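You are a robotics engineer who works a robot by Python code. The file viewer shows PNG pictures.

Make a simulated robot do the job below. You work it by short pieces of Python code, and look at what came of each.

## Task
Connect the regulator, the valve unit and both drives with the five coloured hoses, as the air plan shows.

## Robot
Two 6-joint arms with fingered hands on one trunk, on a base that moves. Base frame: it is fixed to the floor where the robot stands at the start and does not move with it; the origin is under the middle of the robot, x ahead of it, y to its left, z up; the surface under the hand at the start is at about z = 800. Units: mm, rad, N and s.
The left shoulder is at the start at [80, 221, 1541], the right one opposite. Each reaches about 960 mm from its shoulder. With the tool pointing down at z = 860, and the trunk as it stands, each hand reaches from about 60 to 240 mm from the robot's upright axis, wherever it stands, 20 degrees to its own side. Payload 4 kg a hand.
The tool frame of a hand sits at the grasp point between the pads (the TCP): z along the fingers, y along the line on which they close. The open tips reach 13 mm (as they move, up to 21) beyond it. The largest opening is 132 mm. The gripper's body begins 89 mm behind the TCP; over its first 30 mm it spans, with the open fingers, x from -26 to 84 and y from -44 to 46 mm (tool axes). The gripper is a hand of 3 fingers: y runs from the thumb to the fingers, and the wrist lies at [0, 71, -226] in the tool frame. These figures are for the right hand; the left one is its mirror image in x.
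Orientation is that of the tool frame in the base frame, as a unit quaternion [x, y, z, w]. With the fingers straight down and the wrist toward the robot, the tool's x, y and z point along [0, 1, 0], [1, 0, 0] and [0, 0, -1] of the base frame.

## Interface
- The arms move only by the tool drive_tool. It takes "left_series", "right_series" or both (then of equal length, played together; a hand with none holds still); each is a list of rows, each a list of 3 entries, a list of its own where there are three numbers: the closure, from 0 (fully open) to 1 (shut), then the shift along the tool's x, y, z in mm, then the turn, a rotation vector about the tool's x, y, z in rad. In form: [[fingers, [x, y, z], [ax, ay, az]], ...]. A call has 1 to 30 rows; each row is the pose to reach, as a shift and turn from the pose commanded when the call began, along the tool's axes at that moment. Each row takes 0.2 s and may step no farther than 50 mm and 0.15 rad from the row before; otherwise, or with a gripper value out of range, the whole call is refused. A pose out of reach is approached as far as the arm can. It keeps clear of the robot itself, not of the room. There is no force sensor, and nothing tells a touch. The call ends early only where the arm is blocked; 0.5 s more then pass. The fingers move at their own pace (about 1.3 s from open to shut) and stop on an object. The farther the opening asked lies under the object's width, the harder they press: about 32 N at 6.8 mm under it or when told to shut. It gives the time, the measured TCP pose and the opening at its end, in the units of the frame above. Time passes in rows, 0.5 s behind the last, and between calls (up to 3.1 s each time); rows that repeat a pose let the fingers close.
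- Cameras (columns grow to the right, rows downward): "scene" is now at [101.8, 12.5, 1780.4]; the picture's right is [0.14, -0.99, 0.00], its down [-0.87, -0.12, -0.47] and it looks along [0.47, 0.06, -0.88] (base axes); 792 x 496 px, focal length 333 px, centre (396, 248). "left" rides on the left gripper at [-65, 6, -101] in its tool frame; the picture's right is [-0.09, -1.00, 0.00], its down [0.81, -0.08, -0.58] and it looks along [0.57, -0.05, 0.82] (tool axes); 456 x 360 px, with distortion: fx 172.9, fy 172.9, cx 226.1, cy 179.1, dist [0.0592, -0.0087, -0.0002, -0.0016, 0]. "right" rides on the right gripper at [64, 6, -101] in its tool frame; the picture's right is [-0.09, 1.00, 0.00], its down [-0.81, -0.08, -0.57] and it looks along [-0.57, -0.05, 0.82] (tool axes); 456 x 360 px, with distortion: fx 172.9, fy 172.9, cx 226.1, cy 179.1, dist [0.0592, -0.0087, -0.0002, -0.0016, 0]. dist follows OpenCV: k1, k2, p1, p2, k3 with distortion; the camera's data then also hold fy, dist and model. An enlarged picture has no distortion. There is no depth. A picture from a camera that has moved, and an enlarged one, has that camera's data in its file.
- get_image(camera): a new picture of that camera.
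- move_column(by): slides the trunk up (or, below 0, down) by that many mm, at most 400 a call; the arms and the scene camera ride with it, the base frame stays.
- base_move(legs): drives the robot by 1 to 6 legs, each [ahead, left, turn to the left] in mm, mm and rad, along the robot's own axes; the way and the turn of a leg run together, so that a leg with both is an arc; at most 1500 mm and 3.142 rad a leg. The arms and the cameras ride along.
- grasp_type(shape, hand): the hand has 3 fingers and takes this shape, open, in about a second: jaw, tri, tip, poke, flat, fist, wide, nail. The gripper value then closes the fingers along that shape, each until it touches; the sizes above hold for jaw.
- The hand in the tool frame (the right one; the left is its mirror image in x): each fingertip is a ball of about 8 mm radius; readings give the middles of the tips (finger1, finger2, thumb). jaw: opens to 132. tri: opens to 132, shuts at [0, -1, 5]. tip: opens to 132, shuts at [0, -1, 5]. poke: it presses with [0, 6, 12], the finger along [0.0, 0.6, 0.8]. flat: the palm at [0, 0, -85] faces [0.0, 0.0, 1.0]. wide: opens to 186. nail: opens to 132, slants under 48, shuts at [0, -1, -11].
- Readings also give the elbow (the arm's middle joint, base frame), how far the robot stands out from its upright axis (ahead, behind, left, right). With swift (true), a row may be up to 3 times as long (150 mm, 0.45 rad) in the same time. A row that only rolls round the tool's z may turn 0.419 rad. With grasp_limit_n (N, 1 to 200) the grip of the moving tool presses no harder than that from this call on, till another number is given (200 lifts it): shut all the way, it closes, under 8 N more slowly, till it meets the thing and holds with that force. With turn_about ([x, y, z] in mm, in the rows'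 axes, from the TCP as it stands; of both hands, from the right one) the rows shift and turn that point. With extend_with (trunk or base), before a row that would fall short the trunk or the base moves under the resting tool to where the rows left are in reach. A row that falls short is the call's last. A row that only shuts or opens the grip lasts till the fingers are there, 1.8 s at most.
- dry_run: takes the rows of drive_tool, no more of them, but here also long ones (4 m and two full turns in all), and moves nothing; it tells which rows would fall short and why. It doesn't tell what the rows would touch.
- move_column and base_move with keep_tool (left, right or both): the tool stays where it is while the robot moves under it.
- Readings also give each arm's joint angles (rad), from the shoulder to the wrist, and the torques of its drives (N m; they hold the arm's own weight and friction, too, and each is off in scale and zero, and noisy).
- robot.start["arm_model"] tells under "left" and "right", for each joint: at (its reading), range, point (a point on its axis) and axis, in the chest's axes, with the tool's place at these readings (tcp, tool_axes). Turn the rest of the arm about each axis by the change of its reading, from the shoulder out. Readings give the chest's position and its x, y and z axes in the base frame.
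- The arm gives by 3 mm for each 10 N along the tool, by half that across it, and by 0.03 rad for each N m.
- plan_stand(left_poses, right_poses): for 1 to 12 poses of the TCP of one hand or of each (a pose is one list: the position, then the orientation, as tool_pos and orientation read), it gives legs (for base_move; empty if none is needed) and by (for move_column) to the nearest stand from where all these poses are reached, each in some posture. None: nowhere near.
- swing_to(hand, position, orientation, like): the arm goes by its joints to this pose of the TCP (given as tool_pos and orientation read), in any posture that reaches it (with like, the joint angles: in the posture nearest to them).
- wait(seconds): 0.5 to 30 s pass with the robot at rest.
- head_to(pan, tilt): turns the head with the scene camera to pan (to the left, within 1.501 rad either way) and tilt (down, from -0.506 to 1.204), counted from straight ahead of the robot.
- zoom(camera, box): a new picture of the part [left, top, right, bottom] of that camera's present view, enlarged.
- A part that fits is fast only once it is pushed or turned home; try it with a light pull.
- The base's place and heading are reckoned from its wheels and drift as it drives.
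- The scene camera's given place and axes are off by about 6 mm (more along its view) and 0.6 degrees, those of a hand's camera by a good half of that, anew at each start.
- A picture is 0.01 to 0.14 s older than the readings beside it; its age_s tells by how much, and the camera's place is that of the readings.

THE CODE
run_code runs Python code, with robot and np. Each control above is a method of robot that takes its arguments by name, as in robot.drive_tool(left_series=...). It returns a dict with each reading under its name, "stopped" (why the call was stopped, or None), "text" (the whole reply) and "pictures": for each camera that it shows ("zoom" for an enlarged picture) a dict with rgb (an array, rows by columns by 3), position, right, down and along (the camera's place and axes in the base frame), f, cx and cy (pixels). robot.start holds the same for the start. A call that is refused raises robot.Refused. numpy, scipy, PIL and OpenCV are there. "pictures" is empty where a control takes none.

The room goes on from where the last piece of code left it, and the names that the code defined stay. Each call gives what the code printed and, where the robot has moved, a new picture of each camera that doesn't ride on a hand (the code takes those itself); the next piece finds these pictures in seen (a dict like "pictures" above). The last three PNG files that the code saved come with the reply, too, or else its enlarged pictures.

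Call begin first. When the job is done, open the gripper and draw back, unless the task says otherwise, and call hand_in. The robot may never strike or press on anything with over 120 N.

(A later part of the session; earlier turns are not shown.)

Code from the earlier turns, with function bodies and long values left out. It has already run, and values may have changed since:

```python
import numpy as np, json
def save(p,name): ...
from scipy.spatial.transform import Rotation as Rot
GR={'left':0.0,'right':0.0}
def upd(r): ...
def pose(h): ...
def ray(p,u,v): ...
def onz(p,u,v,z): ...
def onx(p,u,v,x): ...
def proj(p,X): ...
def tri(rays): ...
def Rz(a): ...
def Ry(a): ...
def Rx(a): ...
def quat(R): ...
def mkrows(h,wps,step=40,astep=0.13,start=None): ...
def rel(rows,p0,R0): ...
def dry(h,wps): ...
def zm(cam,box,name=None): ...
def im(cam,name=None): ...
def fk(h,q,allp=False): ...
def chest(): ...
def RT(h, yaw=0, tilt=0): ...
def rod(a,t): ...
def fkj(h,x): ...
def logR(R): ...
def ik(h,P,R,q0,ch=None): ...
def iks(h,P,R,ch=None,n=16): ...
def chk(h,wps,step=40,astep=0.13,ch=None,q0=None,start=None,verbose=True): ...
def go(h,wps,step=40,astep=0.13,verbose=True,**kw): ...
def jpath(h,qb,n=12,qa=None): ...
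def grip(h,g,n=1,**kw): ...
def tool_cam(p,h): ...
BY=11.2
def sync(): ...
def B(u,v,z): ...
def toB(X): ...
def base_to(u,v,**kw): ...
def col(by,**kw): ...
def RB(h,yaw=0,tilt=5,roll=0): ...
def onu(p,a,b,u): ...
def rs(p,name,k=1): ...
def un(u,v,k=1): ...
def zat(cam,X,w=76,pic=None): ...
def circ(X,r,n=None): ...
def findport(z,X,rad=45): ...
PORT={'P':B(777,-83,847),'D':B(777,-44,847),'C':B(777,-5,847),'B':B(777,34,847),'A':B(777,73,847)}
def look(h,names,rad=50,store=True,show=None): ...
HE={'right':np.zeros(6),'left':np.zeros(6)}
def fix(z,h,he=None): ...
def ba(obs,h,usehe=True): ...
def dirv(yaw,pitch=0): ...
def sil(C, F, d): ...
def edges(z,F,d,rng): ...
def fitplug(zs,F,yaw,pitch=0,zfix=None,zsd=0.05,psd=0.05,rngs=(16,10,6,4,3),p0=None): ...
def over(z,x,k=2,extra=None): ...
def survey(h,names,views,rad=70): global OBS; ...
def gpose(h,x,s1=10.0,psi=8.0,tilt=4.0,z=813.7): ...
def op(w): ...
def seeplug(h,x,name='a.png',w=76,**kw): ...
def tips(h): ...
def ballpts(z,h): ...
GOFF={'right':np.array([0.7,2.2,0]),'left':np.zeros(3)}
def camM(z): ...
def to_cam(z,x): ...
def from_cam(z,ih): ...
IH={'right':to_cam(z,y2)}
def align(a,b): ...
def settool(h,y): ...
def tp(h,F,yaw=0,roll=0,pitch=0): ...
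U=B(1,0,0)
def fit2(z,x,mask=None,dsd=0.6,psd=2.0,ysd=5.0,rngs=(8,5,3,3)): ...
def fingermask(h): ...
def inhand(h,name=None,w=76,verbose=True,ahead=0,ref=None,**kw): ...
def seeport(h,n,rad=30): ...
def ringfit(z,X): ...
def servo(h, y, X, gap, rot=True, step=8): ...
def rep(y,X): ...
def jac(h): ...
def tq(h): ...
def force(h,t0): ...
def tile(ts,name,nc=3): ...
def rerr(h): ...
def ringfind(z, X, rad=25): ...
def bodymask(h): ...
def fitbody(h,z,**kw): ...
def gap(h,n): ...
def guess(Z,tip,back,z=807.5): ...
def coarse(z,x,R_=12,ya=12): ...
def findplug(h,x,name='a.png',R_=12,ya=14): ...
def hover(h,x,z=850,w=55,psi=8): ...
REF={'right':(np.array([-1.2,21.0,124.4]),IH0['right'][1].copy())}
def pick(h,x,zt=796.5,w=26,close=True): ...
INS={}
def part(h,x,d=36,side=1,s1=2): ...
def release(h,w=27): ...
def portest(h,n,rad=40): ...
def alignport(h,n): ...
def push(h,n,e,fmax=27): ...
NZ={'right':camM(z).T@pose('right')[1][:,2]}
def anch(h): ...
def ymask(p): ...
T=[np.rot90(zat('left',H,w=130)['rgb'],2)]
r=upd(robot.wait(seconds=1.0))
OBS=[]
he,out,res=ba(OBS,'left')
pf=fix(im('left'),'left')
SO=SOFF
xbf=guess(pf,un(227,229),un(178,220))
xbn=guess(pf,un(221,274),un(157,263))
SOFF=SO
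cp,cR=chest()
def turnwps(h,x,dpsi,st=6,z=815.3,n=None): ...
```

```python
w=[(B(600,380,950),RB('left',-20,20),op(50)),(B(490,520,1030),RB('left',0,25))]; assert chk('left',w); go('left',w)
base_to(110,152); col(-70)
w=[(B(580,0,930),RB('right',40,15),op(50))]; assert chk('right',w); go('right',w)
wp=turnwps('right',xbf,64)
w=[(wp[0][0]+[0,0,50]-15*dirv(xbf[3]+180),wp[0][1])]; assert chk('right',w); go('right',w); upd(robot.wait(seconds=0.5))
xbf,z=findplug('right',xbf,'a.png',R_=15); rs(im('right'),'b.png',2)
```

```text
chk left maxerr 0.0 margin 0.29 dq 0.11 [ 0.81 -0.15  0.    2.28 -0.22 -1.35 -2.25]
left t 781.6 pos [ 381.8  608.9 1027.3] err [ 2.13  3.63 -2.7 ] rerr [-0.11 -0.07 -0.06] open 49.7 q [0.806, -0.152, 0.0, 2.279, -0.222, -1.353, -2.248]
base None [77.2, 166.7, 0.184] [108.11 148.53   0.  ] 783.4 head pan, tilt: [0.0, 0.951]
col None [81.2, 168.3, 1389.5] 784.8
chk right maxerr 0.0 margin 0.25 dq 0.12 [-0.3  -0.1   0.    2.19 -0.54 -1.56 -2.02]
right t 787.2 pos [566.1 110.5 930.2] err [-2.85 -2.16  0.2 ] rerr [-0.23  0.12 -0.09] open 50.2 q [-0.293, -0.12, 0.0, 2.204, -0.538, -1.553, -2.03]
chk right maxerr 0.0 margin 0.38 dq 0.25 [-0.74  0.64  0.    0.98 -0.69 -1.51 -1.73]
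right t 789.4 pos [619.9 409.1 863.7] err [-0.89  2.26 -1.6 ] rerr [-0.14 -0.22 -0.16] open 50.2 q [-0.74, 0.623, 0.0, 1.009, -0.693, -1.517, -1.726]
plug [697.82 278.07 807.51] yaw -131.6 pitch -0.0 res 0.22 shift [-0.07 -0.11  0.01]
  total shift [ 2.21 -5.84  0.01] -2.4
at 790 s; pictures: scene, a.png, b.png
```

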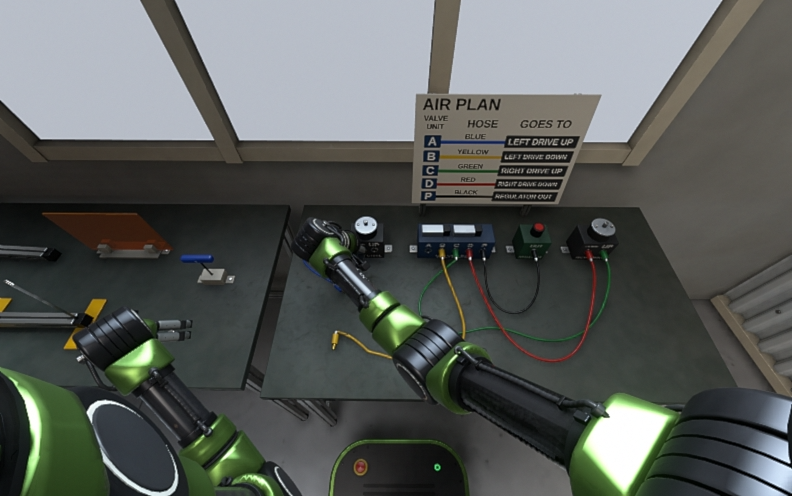

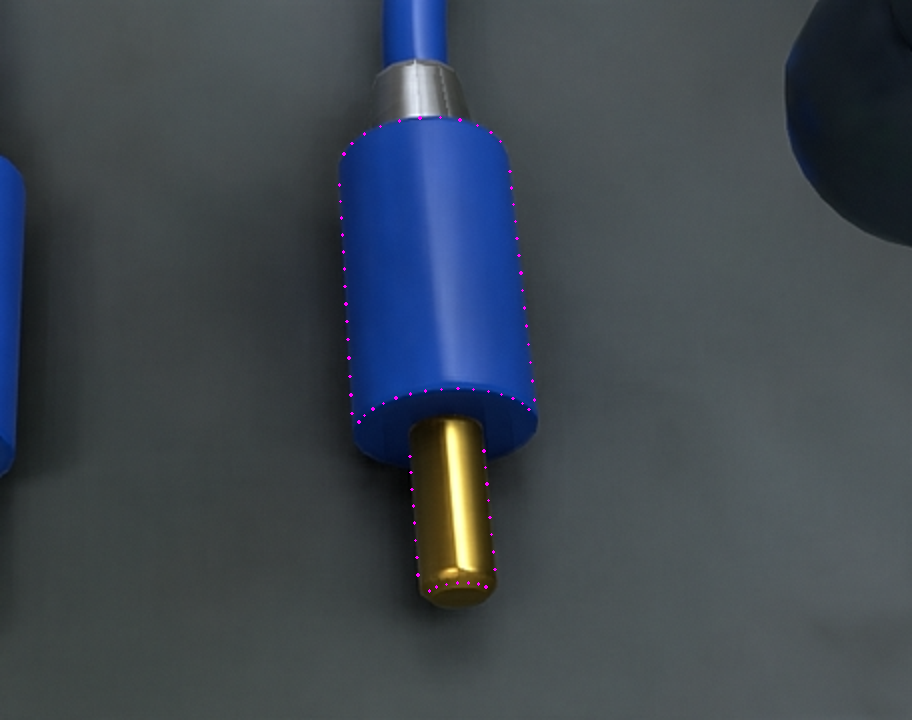

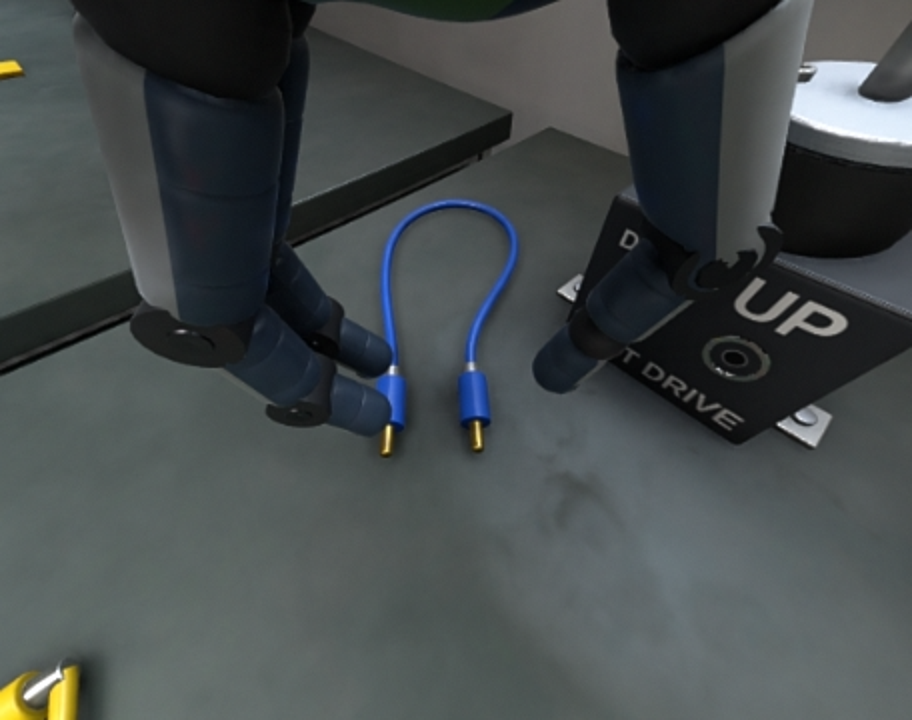

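```python
d=dirv(xbf[3]); R0=Rz(xbf[3]+180-8)@RT('right',0,0); P0=xbf[:3]-18.5*d+R0@[0,2.0,0]; P0[2]=813.3
P1=P0+45*d+[0,0,1.5]; P2=B(665,228,814.8); R2=Rz(68)@R0
assert chk('right',[(P0+[0,0,25],R0),(P0,R0),(P1,Rz(10)@R0),(P2,R2),(P2+[0,0,50],R2)],step=15,astep=0.07)
go('right',[(P0+[0,0,25],R0,op(23))]); go('right',[(P0,R0)],step=6)
T=[np.rot90(zat('right',P0-[0,0,6],w=130)['rgb'],2)]
r=grip('right',1.0,grasp_limit_n=5); print(r['right_opening'],r['right_fingertips'])
T.append(np.rot90(zat('right',P0-[0,0,6],w=130)['rgb'],2))
go('right',[(P0+[0,0,1.5],R0),(P1,Rz(10)@R0),(P2,R2)],step=6,astep=0.07); upd(robot.wait(seconds=0.5))
T.append(np.rot90(zat('right',P2-[0,0,6],w=130)['rgb'],2)); tile(T,'a.png')
grip('right',op(26),grasp_limit_n=200); go('right',[(P2+[0,0,50],R2)],step=10); grip('right',op(60))
rs(im('right'),'b.png',2)
```

```text
chk right maxerr 3.6 margin 0.16 dq 0.21 [-0.61  0.32  0.    1.49 -0.2  -1.14 -2.84]
Traceback (most recent call last):
  File "code109", line 4, in <module>
    assert chk('right',[(P0+[0,0,25],R0),(P0,R0),(P1,Rz(10)@R0),(P2,R2),(P2+[0,0,50],R2)],step=15,astep=0.07)
           ~~~^^^^^^^^^^^^^^^^^^^^^^^^^^^^^^^^^^^^^^^^^^^^^^^^^^^^^^^^^^^^^^^^^^^^^^^^^^^^^^^^^^^^^^^^^^^^^^^
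AssertionError
at 790 s; pictures: none, as the robot has not moved
```

```python
base_to(110,180)
go('right',[(P0+[0,0,50]+15*d,R0)]); upd(robot.wait(seconds=0.5))
xbf,z=findplug('right',xbf,None,R_=12)
d=dirv(xbf[3]); R0=Rz(xbf[3]+180-8)@RT('right',0,0); P0=xbf[:3]-18.5*d+R0@[0,2.0,0]; P0[2]=813.3
P1=P0+45*d+[0,0,1.5]; P2=B(665,240,814.8); R2=Rz(66)@R0
W=[(P0+[0,0,25],R0),(P0,R0),(P1,Rz(10)@R0),(P2,R2),(P2+[0,0,50],R2)]
print(chk('right',W,step=15,astep=0.07)); print(dry('right',W)[:200])
```

```text
base None [78.2, 198.6, 0.192] [115.29 179.63   0.  ] 791.7 head pan, tilt: [0.0, 0.951]
right t 793.5 pos [630.8 412.3 864.8] err [ 0.08 -0.27  1.5 ] rerr [ 0.15 -0.05 -0.14] open 50.2 q [-0.693, 0.627, 0.0, 1.002, -0.698, -1.6, -1.62]
plug [697.63 276.95 807.51] yaw -131.6 pitch -0.0 res 0.24 shift [-0.26 -0.13  0.01]
  total shift [-0.19 -1.11  0.01] 0.0
chk right maxerr 0.0 margin 0.16 dq 0.14 [-0.58  0.29  0.    1.53 -0.2  -1.15 -2.84]
True
every row is in reach
right fingertips at the last pose, as now bent (base frame): [[583.0, 340.0, 861.0], [571.0, 360.0, 861.0], [636.0, 381.0, 862.0]]
at 794 s; pictures: scene, 1574_zoom.png, 1576_zoom.png
```

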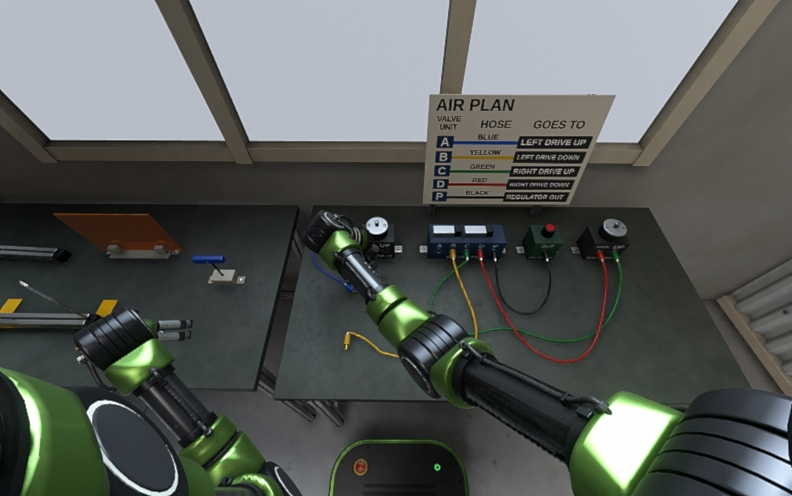

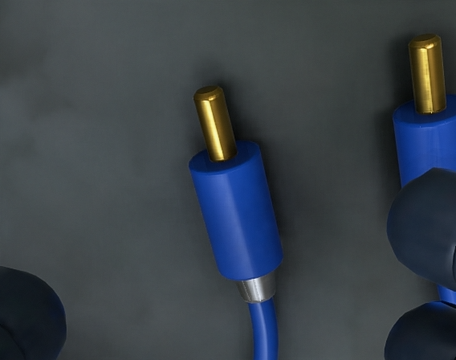

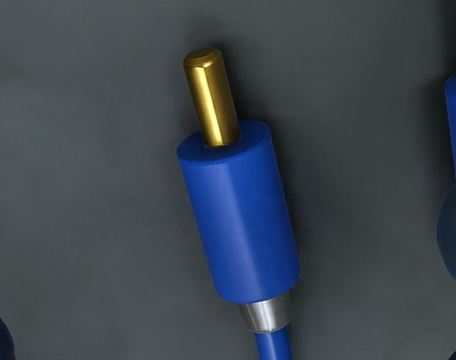

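```python
go('right',[(P0+[0,0,25],R0,op(23))]); go('right',[(P0,R0)],step=6)
T=[np.rot90(zat('right',P0-[0,0,6],w=130)['rgb'],2)]
r=grip('right',1.0,grasp_limit_n=5); print(r['right_opening'],r['right_fingertips'])
T.append(np.rot90(zat('right',P0-[0,0,6],w=130)['rgb'],2))
go('right',[(P0+[0,0,1.5],R0),(P1,Rz(10)@R0),(P2,R2)],step=6,astep=0.07); upd(robot.wait(seconds=0.5))
T.append(np.rot90(zat('right',P2-[0,0,6],w=130)['rgb'],2)); tile(T,'a.png')
grip('right',op(26),grasp_limit_n=200); go('right',[(P2+[0,0,50],R2)],step=10); grip('right',op(60))
rs(im('right'),'b.png',2)
```

```text
right t 794.8 pos [638.6 424.5 839. ] err [0.26 0.11 0.7 ] rerr [ 0.05 -0.1  -0.18] open 25.7 q [-0.695, 0.698, 0.0, 0.808, -0.7, -1.508, -1.539]
right t 796.3 pos [638.  424.  815.5] err [-0.34 -0.39  2.2 ] rerr [ 0.15 -0.05 -0.18] open 22.4 q [-0.696, 0.726, 0.0, 0.682, -0.707, -1.435, -1.475]
8.7 [[12.0, 12.3, 5.8], [-11.7, 13.2, 5.2], [0.5, -14.4, 3.4]]
right t 802.6 pos [606.1 364.5 815.7] err [ 0.38 -0.1   0.9 ] rerr [-0.18 -0.29  0.02] open 9.8 q [-0.583, 0.272, 0.0, 1.421, -0.22, -1.025, -2.806]
right t 805.7 pos [607.5 363.8 866.4] err [ 1.78 -0.8   1.6 ] rerr [-0.02 -0.26  0.02] open 27.3 q [-0.581, 0.283, 0.0, 1.55, -0.204, -1.161, -2.84]
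at 806 s; pictures: scene, a.png, b.png
```

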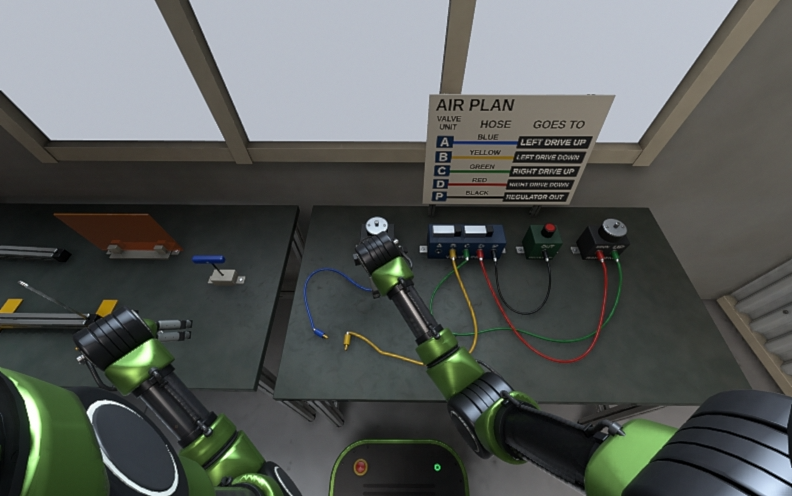

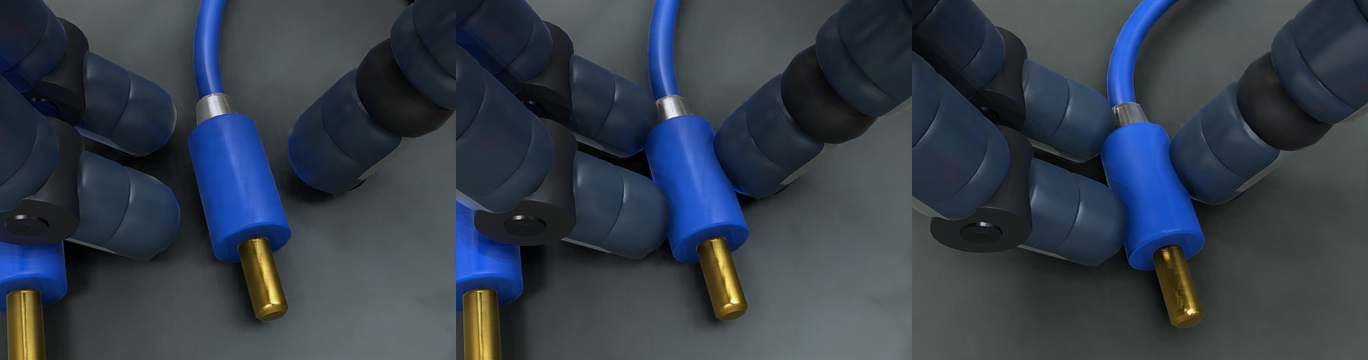

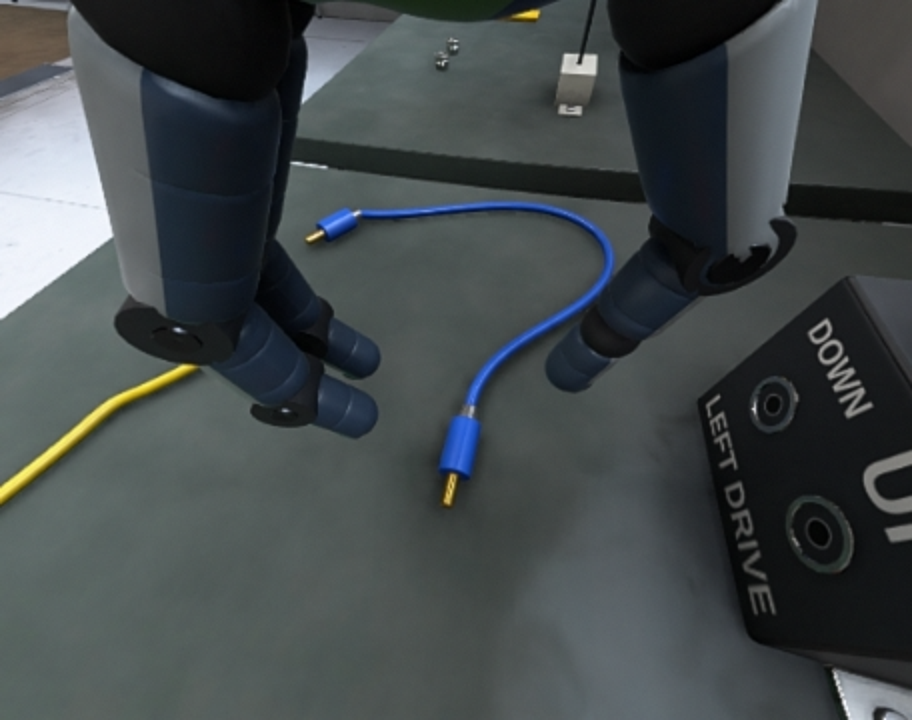

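```python
w=[(B(600,50,930),RB('right',40,15)),(B(490,-280,950),RB('right',0,22))]; assert chk('right',w); go('right',w)
col(70); base_to(110,215)
Z=zm('scene',[310,240,450,380],'a.png')
```

```text
chk right maxerr 0.0 margin 0.22 dq 0.13 [ 0.65 -0.2   0.    2.32 -0.34 -1.41 -2.16]
right t 810.8 pos [ 533.4 -181.3  948. ] err [-1.65 -1.81 -2.  ] rerr [ 0.32 -0.09 -0.15] open 59.6 q [0.668, -0.213, 0.0, 2.32, -0.33, -1.396, -2.164]
col None [76.4, 199.1, 1459.7] 812.2
base None [62.1, 230.0, 0.19] [105.59 213.56   0.  ] 813.7 head pan, tilt: [0.0, 0.951]
at 814 s; pictures: scene, a.png
```

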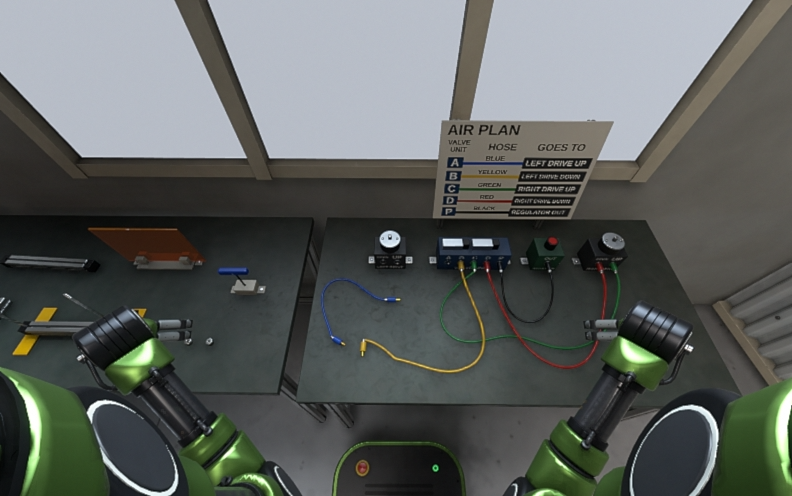

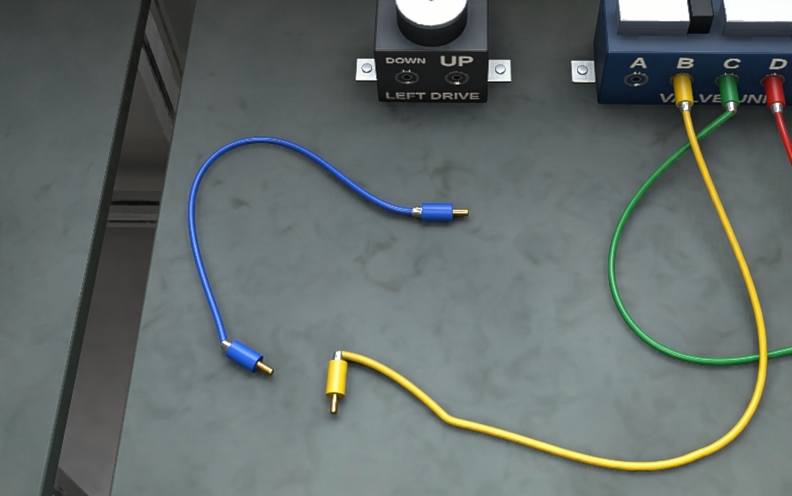

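```python
xy=guess(Z,(333,414),(339,351)); xbf=guess(Z,(469,212),(413,212))
d=dirv(xy[3]); R0=Rz(xy[3]+180-10)@RT('left',0,0); P0=xy[:3]-4.5*d
w=[(B(520,420,940),RB('left',-15,15),op(50)),(np.r_[P0[:2],855],R0@Ry(0))]; assert chk('left',w); go('left',w); upd(robot.wait(seconds=0.5))
xy,z=findplug('left',xy,'a.png',R_=15)
P,R=pose('left'); z=fix(zat('left',P,w=150),'left'); over(z,None,extra=ballpts(z,'left')).save('b.png')
```

```text
guess [513.06 311.38 807.5 ] yaw -182.5 len 49.3
guess [667.66 219.61 807.5 ] yaw -90.4 len 47.3
chk left maxerr 0.0 margin 0.15 dq 0.15 [-0.54 -0.04  0.    1.7  -0.69 -1.86 -1.38]
left t 816.6 pos [449.  404.7 855.3] err [ 1.74 -1.08  0.3 ] rerr [ 0.58  0.22 -0.05] open 49.7 q [-0.55, -0.042, 0.0, 1.716, -0.696, -1.869, -1.375]
plug [509.28 312.84 807.51] yaw -182.6 pitch -0.0 res 0.27 shift [-0.22 -0.13  0.01]
  total shift [-3.77  1.46  0.01] -0.1
at 817 s; pictures: scene, a.png, b.png
```

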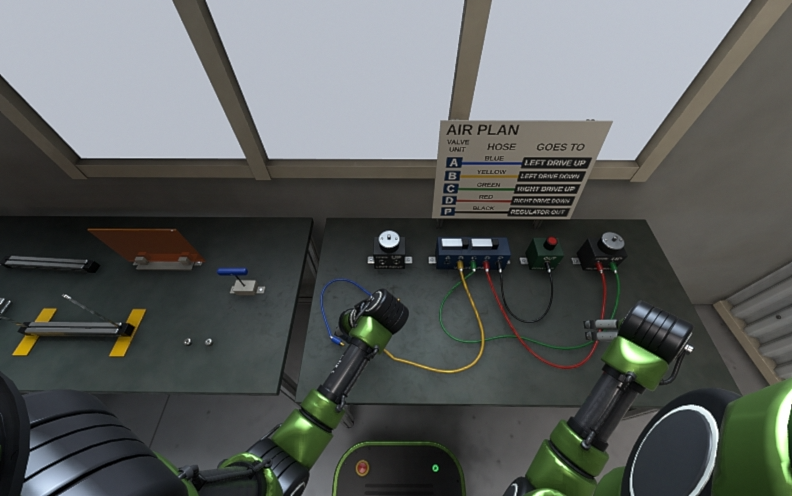

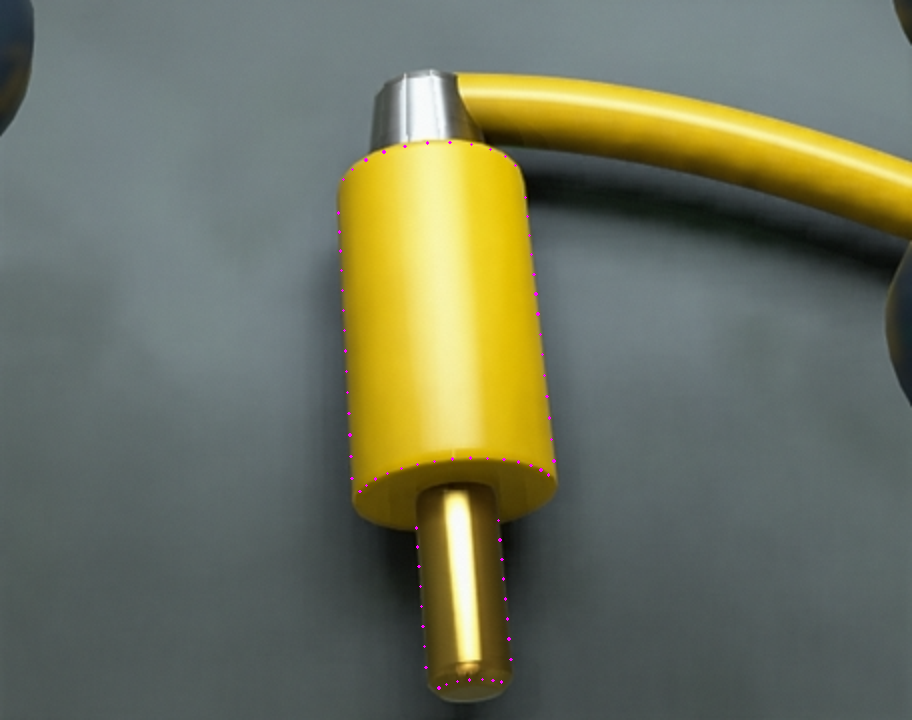

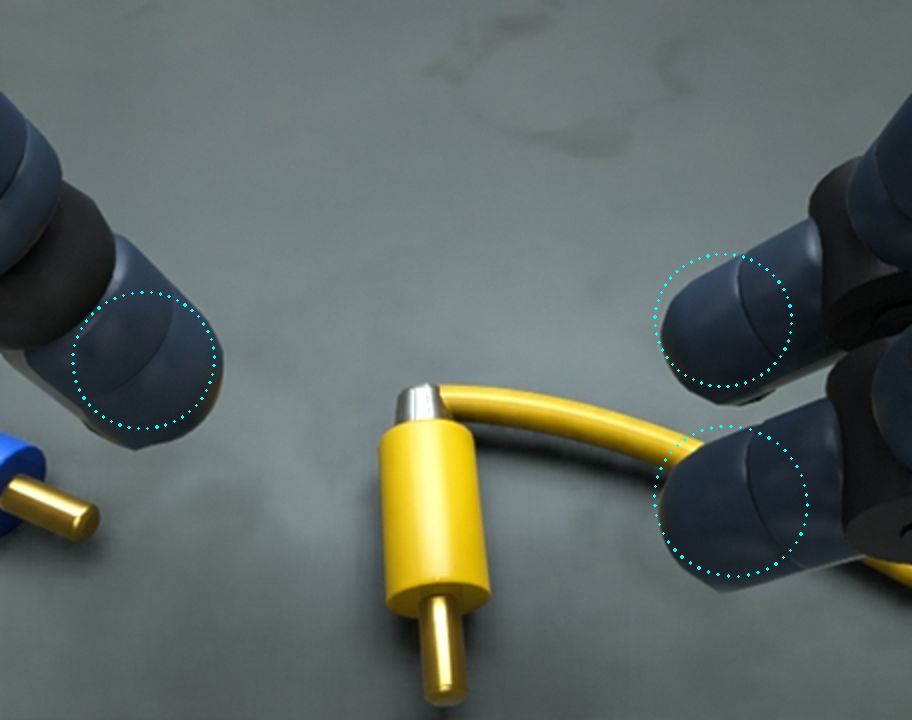

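```python
d=dirv(xy[3]); R0=Rz(xy[3]+180-10)@RT('left',0,0); P0=xy[:3]-6*d+R0@[0,-1.5,0]; P0[2]=813.3
P1=B(480,315,814.8); P2=B(462,345,814.8); R2=Rz(-75)@R0
W=[(P0+[0,0,25],R0),(P0,R0),(P1,Rz(-35)@R0),(P2,R2),(P2+[0,0,50],R2)]
assert chk('left',W,step=15,astep=0.07)
go('left',[(P0+[0,0,25],R0,op(23))]); go('left',[(P0,R0)],step=6)
T=[np.rot90(zat('left',P0-[0,0,6],w=130)['rgb'],2)]
r=grip('left',1.0,grasp_limit_n=5); print(r['left_opening'],r['left_fingertips'])
T.append(np.rot90(zat('left',P0-[0,0,6],w=130)['rgb'],2))
go('left',[(P0+[0,0,1.5],R0),(P1,Rz(-35)@R0),(P2,R2)],step=6,astep=0.07); upd(robot.wait(seconds=0.5))
T.append(np.rot90(zat('left',P2-[0,0,6],w=130)['rgb'],2)); tile(T,'a.png')
grip('left',op(26),grasp_limit_n=200); go('left',[(P2+[0,0,50],R2)],step=10); grip('left',op(60))
w=[(B(600,260,900),RB('left',-85,0))]; assert chk('left',w); go('left',w)
rs(im('left'),'b.png',2)
```

```text
chk left maxerr 0.0 margin 0.18 dq 0.11 [-0.4  -0.43  0.    2.07 -0.33 -1.02 -2.61]
left t 818.5 pos [444.4 407.  838.6] err [-0.39 -1.19  0.3 ] rerr [0.58 0.22 0.04] open 22.0 q [-0.545, -0.047, 0.0, 1.672, -0.686, -1.829, -1.349]
left t 820.1 pos [445.9 409.  814.6] err [1.11 0.81 1.3 ] rerr [0.58 0.22 0.04] open 22.2 q [-0.543, -0.042, 0.0, 1.595, -0.675, -1.772, -1.304]
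7.3 [[-11.6, 11.9, 6.6], [11.9, 13.5, 6.0], [-0.8, -13.7, 4.7]]
left t 825.5 pos [386.6 429.  815.1] err [0.41 0.83 0.3 ] rerr [ 0.44  0.38 -0.1 ] open 9.9 q [-0.424, -0.415, 0.0, 1.922, -0.387, -0.908, -2.525]
left t 828.7 pos [386.8 429.7 864.8] err [0.61 1.53 0.  ] rerr [ 0.44  0.38 -0.1 ] open 26.0 q [-0.422, -0.429, 0.0, 2.077, -0.353, -1.038, -2.587]
chk left maxerr 0.0 margin 0.41 dq 0.09 [-0.47  0.01  0.    1.78 -0.38 -1.2  -2.55]
left t 831.2 pos [538.9 370.2 900.9] err [ 0.83 -1.39  0.9 ] rerr [0.07 0.09 0.06] open 59.2 q [-0.485, 0.012, 0.0, 1.787, -0.389, -1.213, -2.534]
at 831 s; pictures: scene, a.png, b.png
```

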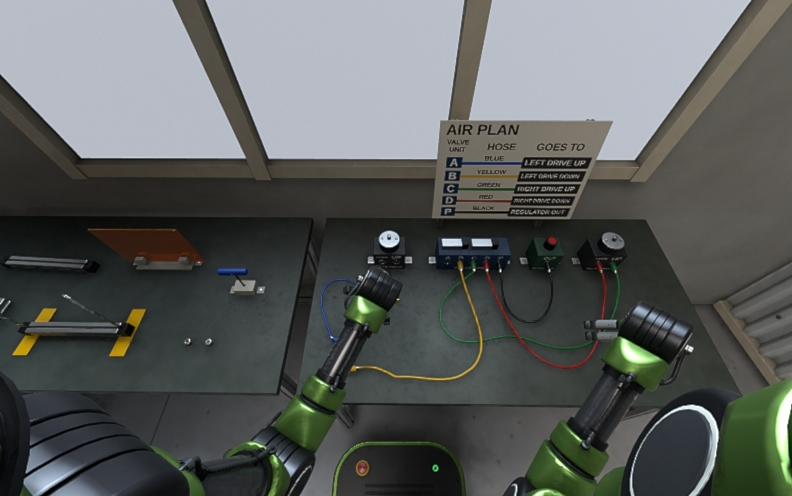

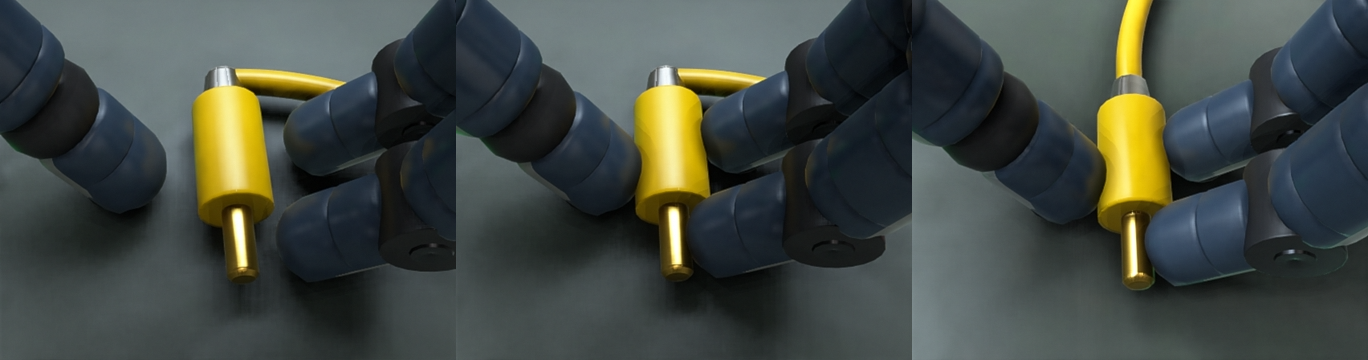

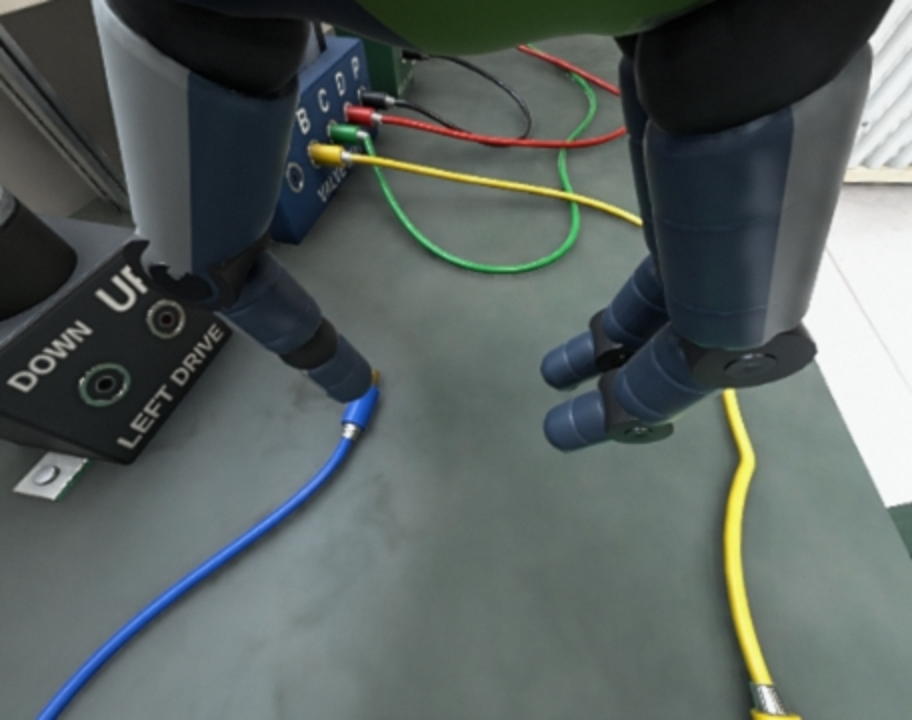

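```python
Cs=[];Ps=[]
for o in OBS:
    zf=fix(o['z'],'left'); P,R=o['z']['tool']; Cs.append(R.T@camM(zf)); Ps.append(R.T@(zf['position']-P))
Ct=Rot.from_matrix(np.array(Cs)).mean().as_matrix(); Pt_=np.mean(Ps,0); print(Pt_)
REF['left']=(Ct.T@(np.array([19.8,-2.0,-10.3])-Pt_),Ct.T@np.array([0.993,-0.115,0])); NZ['left']=Ct.T@[0,0,1.]; print(REF['left'],NZ['left'])
GOFF['left']=np.array([0,0,0.])
upd(robot.grasp_type(shape='nail',hand='left')); GR['left']=0; grip('left',op(45))
hover('left',xbf,z=850,w=45)
xbf,z=findplug('left',xbf,'c.png')
pick('left',xbf);
```

```text
[ -62.28    8.13 -100.67]
(array([  1.65,  16.19, 121.42]), array([0.03, 0.82, 0.57])) [-0.01 -0.57  0.82]
chk left maxerr 0.0 margin 0.20 dq 0.13 [-0.41  0.19  0.    1.43 -0.21 -0.94 -2.8 ]
left t 835.5 pos [609.7 363.8 851.6] err [ 0.32 -0.94  1.6 ] rerr [ 0.16  0.17 -0.09] open 44.9 q [-0.419, 0.178, 0.0, 1.449, -0.22, -0.96, -2.8]
plug [666.26 220.88 807.51] yaw -91.9 pitch -0.0 res 0.25 shift [ 0.05 -0.08  0.01]
  total shift [-1.41  1.27  0.01] -1.5
 dz 22 offset [ 1.15  1.36 21.41] yaw diff 1.3 res 0.40
 dz 8 offset [0.52 1.19 6.93] yaw diff 1.3 res 0.47
 touch [  1.04  -2.61 -10.21] 798.3
inhand F_cam [ -0.1   15.16 121.61] tool [18.81 -1.81 -8.95] dir [0.996, -0.086, 0.02] | B [663.98 220.45 837.49] yaw -94.9 pitch -1.3 res 0.44 n 48
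inhand F_cam [ -0.76  15.64 120.74] tool [18.84 -1.18 -9.81] dir [0.998, -0.065, -0.008] | B [663.45 220.51 838.45] yaw -96.1 pitch 0.3 res 0.58 n 50
 opening 10.2 [[-12.0, 11.8, -10.4], [12.2, 14.5, -11.2], [-0.2, -11.7, -13.5]]
at 848 s; pictures: scene, c.png, a.png
```

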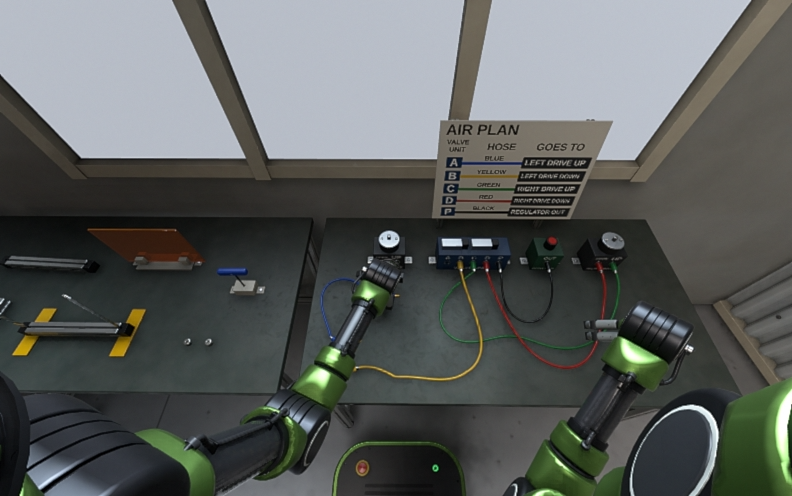

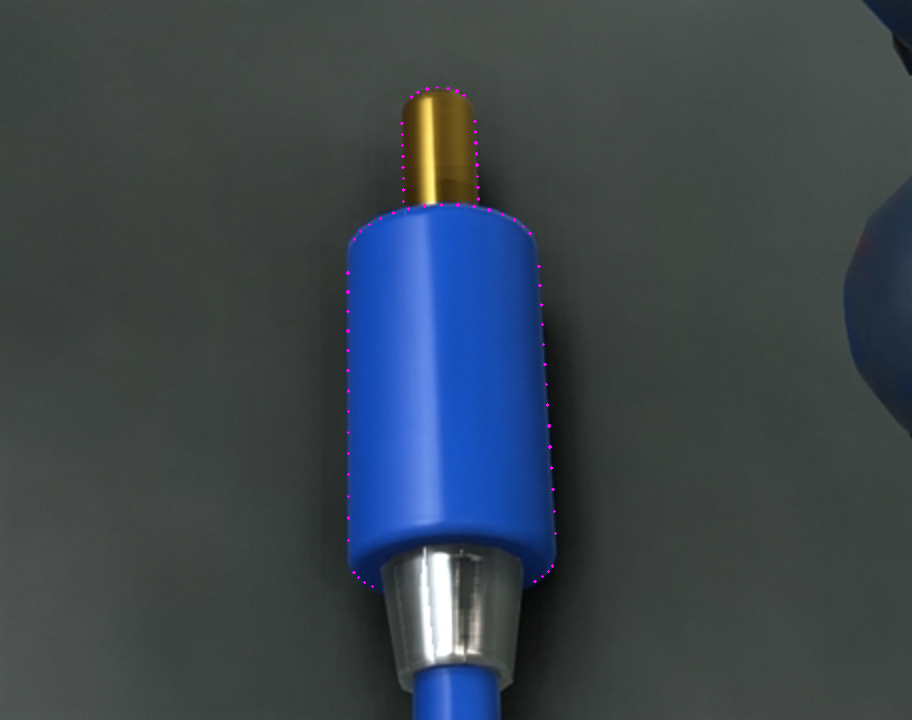

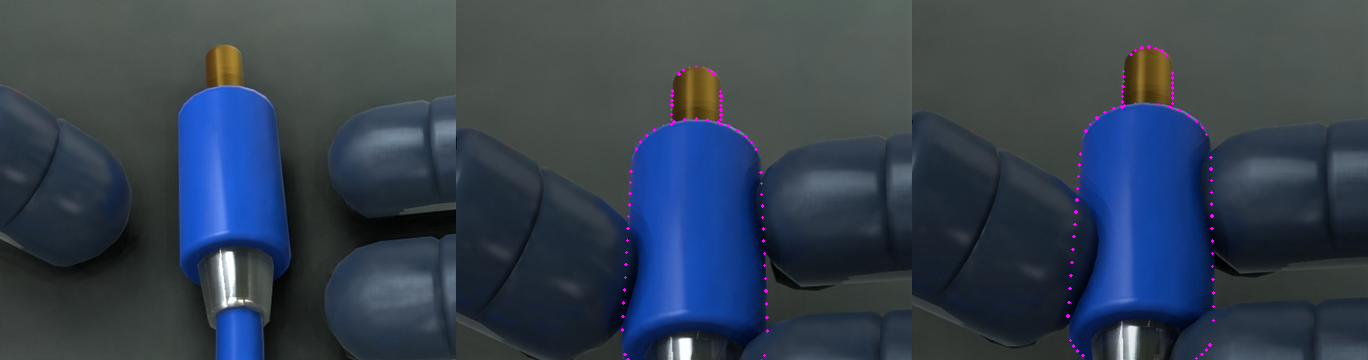

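```python
REF['left']=(REF['left'][0]+0.2*NZ['left'],REF['left'][1])
w=[tp('left',B(680,220,890),-80,pitch=5),tp('left',B(700,220,900),-55,pitch=8)]; assert chk('left',w); go('left',w,step=15,astep=0.06)
base_to(110,10,keep_tool='left')
w=[tp('left',B(715,220,890),-20,pitch=5),tp('left',B(722,220,870),0),tp('left',PORT['LU']-48*U,0)]; assert chk('left',w); go('left',w,step=15,astep=0.06); upd(robot.wait(seconds=0.5))
y,z=inhand('left',ref=anch('left'),dsd=0.3); rs(im('left'),'b.png',2); X,ok=portest('left','LU',rad=100)
```

```text
chk left maxerr 0.0 margin 0.29 dq 0.13 [-0.45  0.25  0.    1.44 -0.55 -1.23 -2.02]
left t 854.0 pos [633.6 362.7 887.5] err [ 2.2  -1.17 -0.3 ] rerr [ 0.49  0.13 -0.18] open 10.1 q [-0.461, 0.248, 0.0, 1.45, -0.564, -1.236, -2.025]
base None [109.9, 42.9, 0.189] [116.14  20.74   0.  ] 858.9 head pan, tilt: [0.0, 0.951]
chk left maxerr 0.0 margin 0.37 dq 0.15 [-0.15  0.41  0.    1.07 -0.69 -1.57 -1.44]
left t 863.3 pos [653.4 353.5 836.3] err [ 0.08 -0.54  0.2 ] rerr [-0.08  0.1  -0.  ] open 10.2 q [-0.161, 0.4, 0.0, 1.087, -0.693, -1.583, -1.442]
inhand F_cam [ -1.01  15.5  121.53] tool [20.22  0.02 -9.15] dir [0.998, -0.057, -0.021] | B [729.65 218.46 845.19] yaw -0.5 pitch 0.8 res 0.61 n 47
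  port LU [780.11 217.25 844.17] ring res 0.10 sc 22.4 r 3.84 res 0.05
at 865 s; pictures: scene, b.png
```

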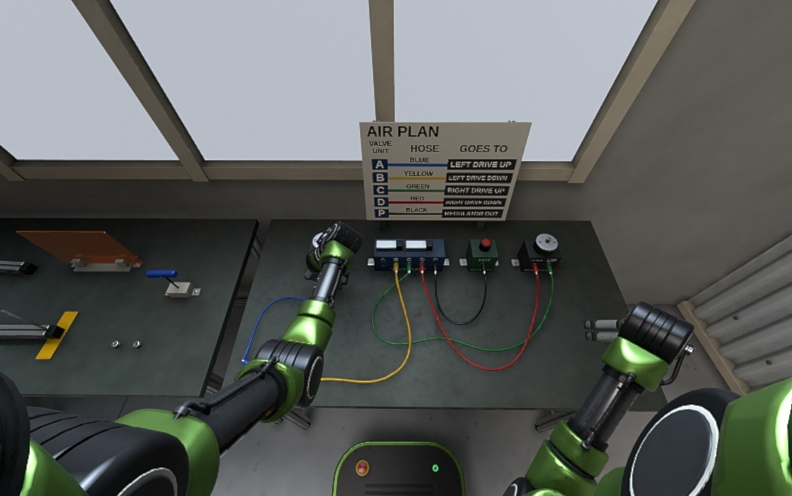

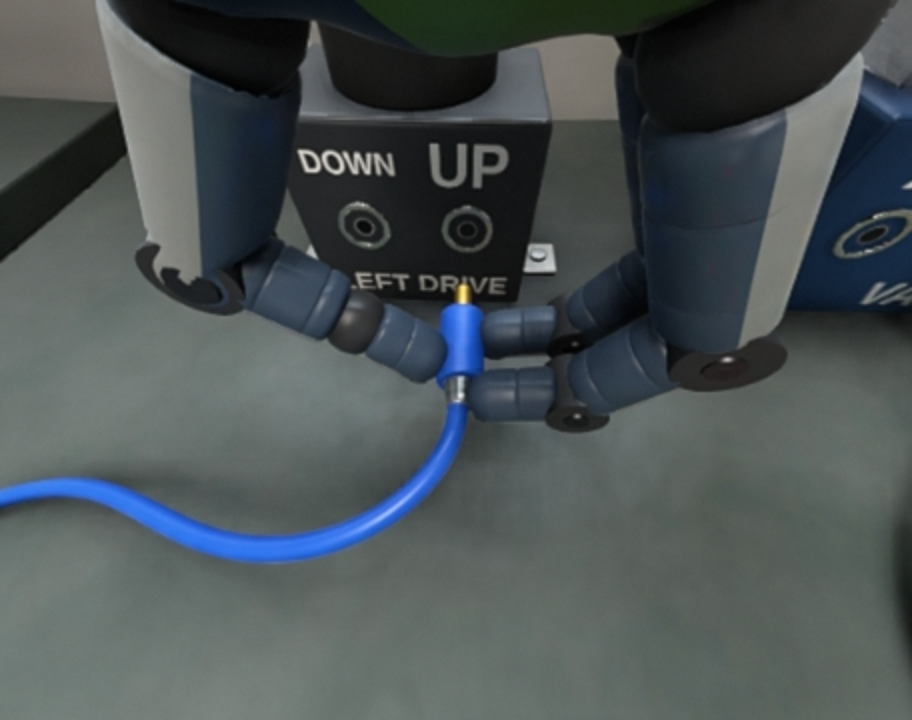

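```python
PORT['LU']=X
e=alignport('left','LU')
if e is not None: print(push('left','LU',e))
```

```text
inhand F_cam [ -1.05  15.49 121.48] tool [20.18  0.07 -9.29] dir [0.998, -0.057, -0.028] | B [729.61 218.41 845.32] yaw -0.5 pitch 1.1 res 0.54 n 45
  port LU [780.06 217.25 844.14] ring res 0.08 sc 23.6 r 3.91 res 0.05
   tip-port (u,v,z) [-36.46   1.05   1.47]
  port LU [780.04 217.05 845.02] ring res 0.09 sc 27.3 r 3.96 res 0.05
   tip-port (u,v,z) [-17.97  -0.43   1.29]
  port LU [781.52 217.46 844.34] ring res 0.09 sc 28.1 r 3.92 res 0.06
   tip-port (u,v,z) [-11.55  -0.22   0.39]
  s -1 F [0.22 0.59 0.77] gap 13.4
  s 0.5 F [1.04 0.42 1.4 ] gap 12.3
  s 2 F [2.75 0.83 2.22] gap 10.8
  s 4 F [5.01 0.23 4.03] gap 9.6
  s 6 F [5.48 0.65 3.  ] gap 8.2
  s 10 F [10.72 -0.34  2.6 ] gap 6.9 [ -1.21  15.43 121.47]
  s 14 F [18.52 -0.2   4.43] gap 6.6 [ -1.04  15.28 121.5 ]
  s 17 F [24.18  1.75  7.2 ] gap 6.3 [ -1.22  15.19 121.5 ]
  s 19 F [26.98  0.44  8.51] gap 6.2 [ -1.11  15.18 121.5 ]
  s 21 F [31.69 -0.52  9.38] gap 6.1 [ -1.1   15.18 121.49]
False
at 888 s; pictures: scene, a.png, b.png
```

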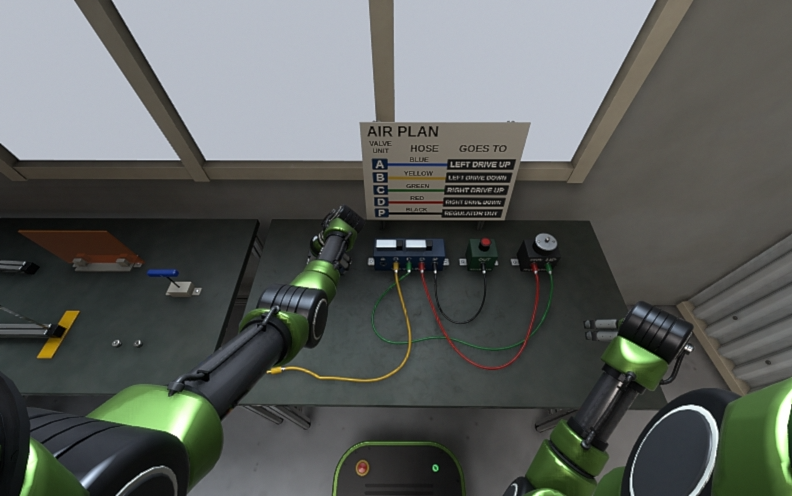

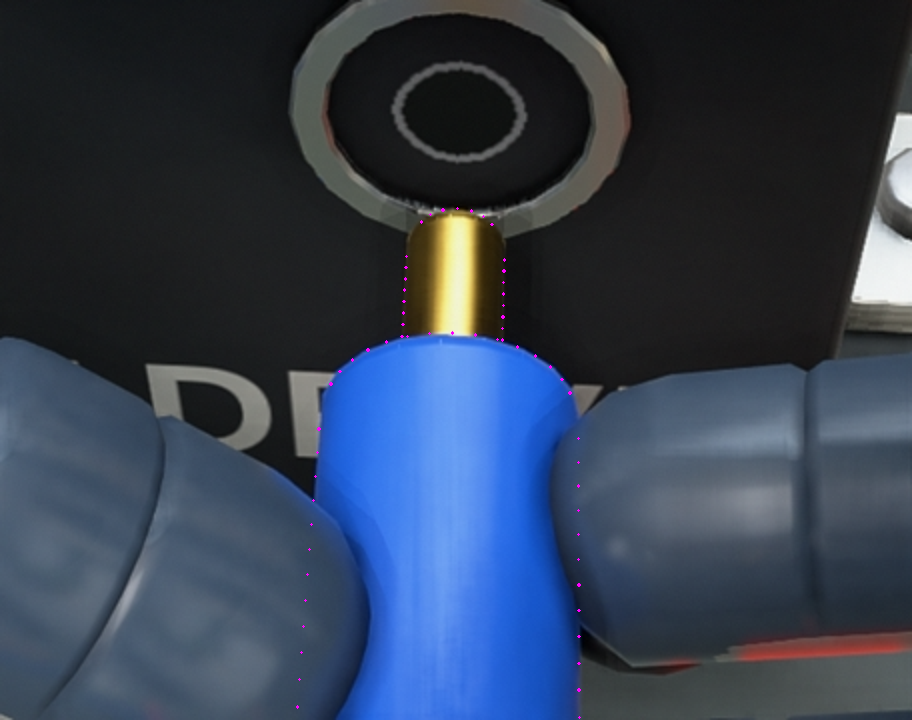

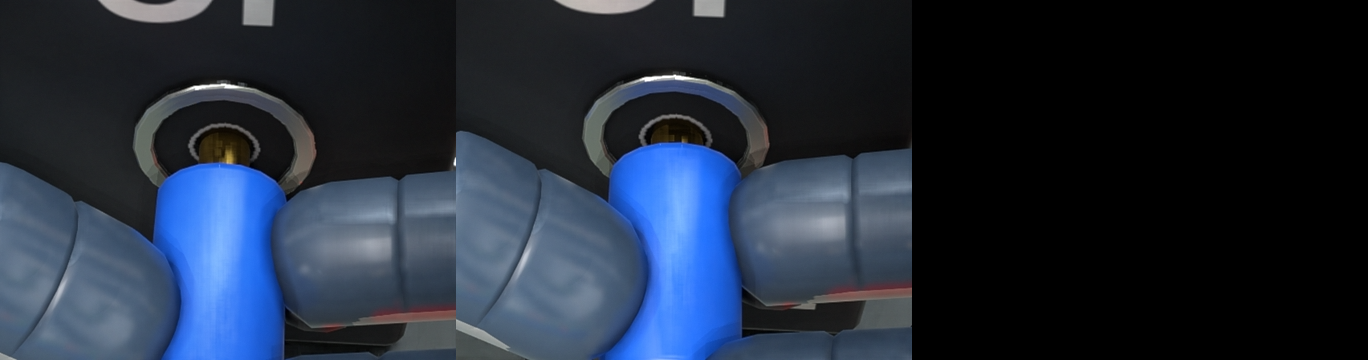

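```python
P0=INS['P0']; t0=INS['t0']
go('left',[(P0+7*U,None)],step=3); upd(robot.wait(seconds=0.5)); print(force('left',t0))
R=pose('left')[1]; print('tool z in bench',toB(R[:,2]),'x',toB(R[:,0]), IH['left'])
z=fix(zat('left',PORT['LU']-15*U,w=84),'left'); x0=from_cam(z,IH['left'])
for dp in (0,4,8):
    x1=x0.copy(); x1[4]+=dp; y,res,nn=fit2(z,x1,lambda z,P:fingermask('left')(z,P)*~np.isin(sil(np.array(z['position']),x1[:3],dirv(x1[3],x1[4]))[2],['pin','tip']),dsd=1,psd=8); print(dp,to_cam(z,y)[0],y[3]-BY,y[4],res,nn)
over(z,y).save('a.png'); rs(im('left'),'b.png',2)
w=[(B(600,-100,930),RB('right',50,15),0),(B(690,0,900),RB('right',80,25),0)]; print(chk('right',w))
```

```text
left t 889.8 pos [698.5 362.4 835.5] err [1.24 0.62 1.22] rerr [ 0.3   0.25 -0.  ] open 8.7 q [-0.148, 0.614, 0.0, 0.733, -0.691, -1.504, -1.375]
[ 1.99 -0.28  4.41]
tool z in bench [-0.05  0.   -1.  ] x [ 1.   -0.05 -0.05] (array([ -1.1 ,  15.65, 121.48]), array([-0.03,  0.85,  0.52]))
0 [ -1.33  15.07 119.98] -0.49366404470098857 4.645749942615503 0.27319007138602996 20
4 [ -1.34  15.09 119.96] -0.5250862163182308 4.976054618361906 0.3116299724103295 20
8 [ -1.34  15.16 120.  ] -0.5681599231370029 5.516656812477654 0.3214396050930054 21
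chk right maxerr 0.0 margin 0.24 dq 0.12 [-0.3   0.14  0.    1.58  0.   -0.91 -2.52]
True
at 890 s; pictures: scene, a.png, b.png
```

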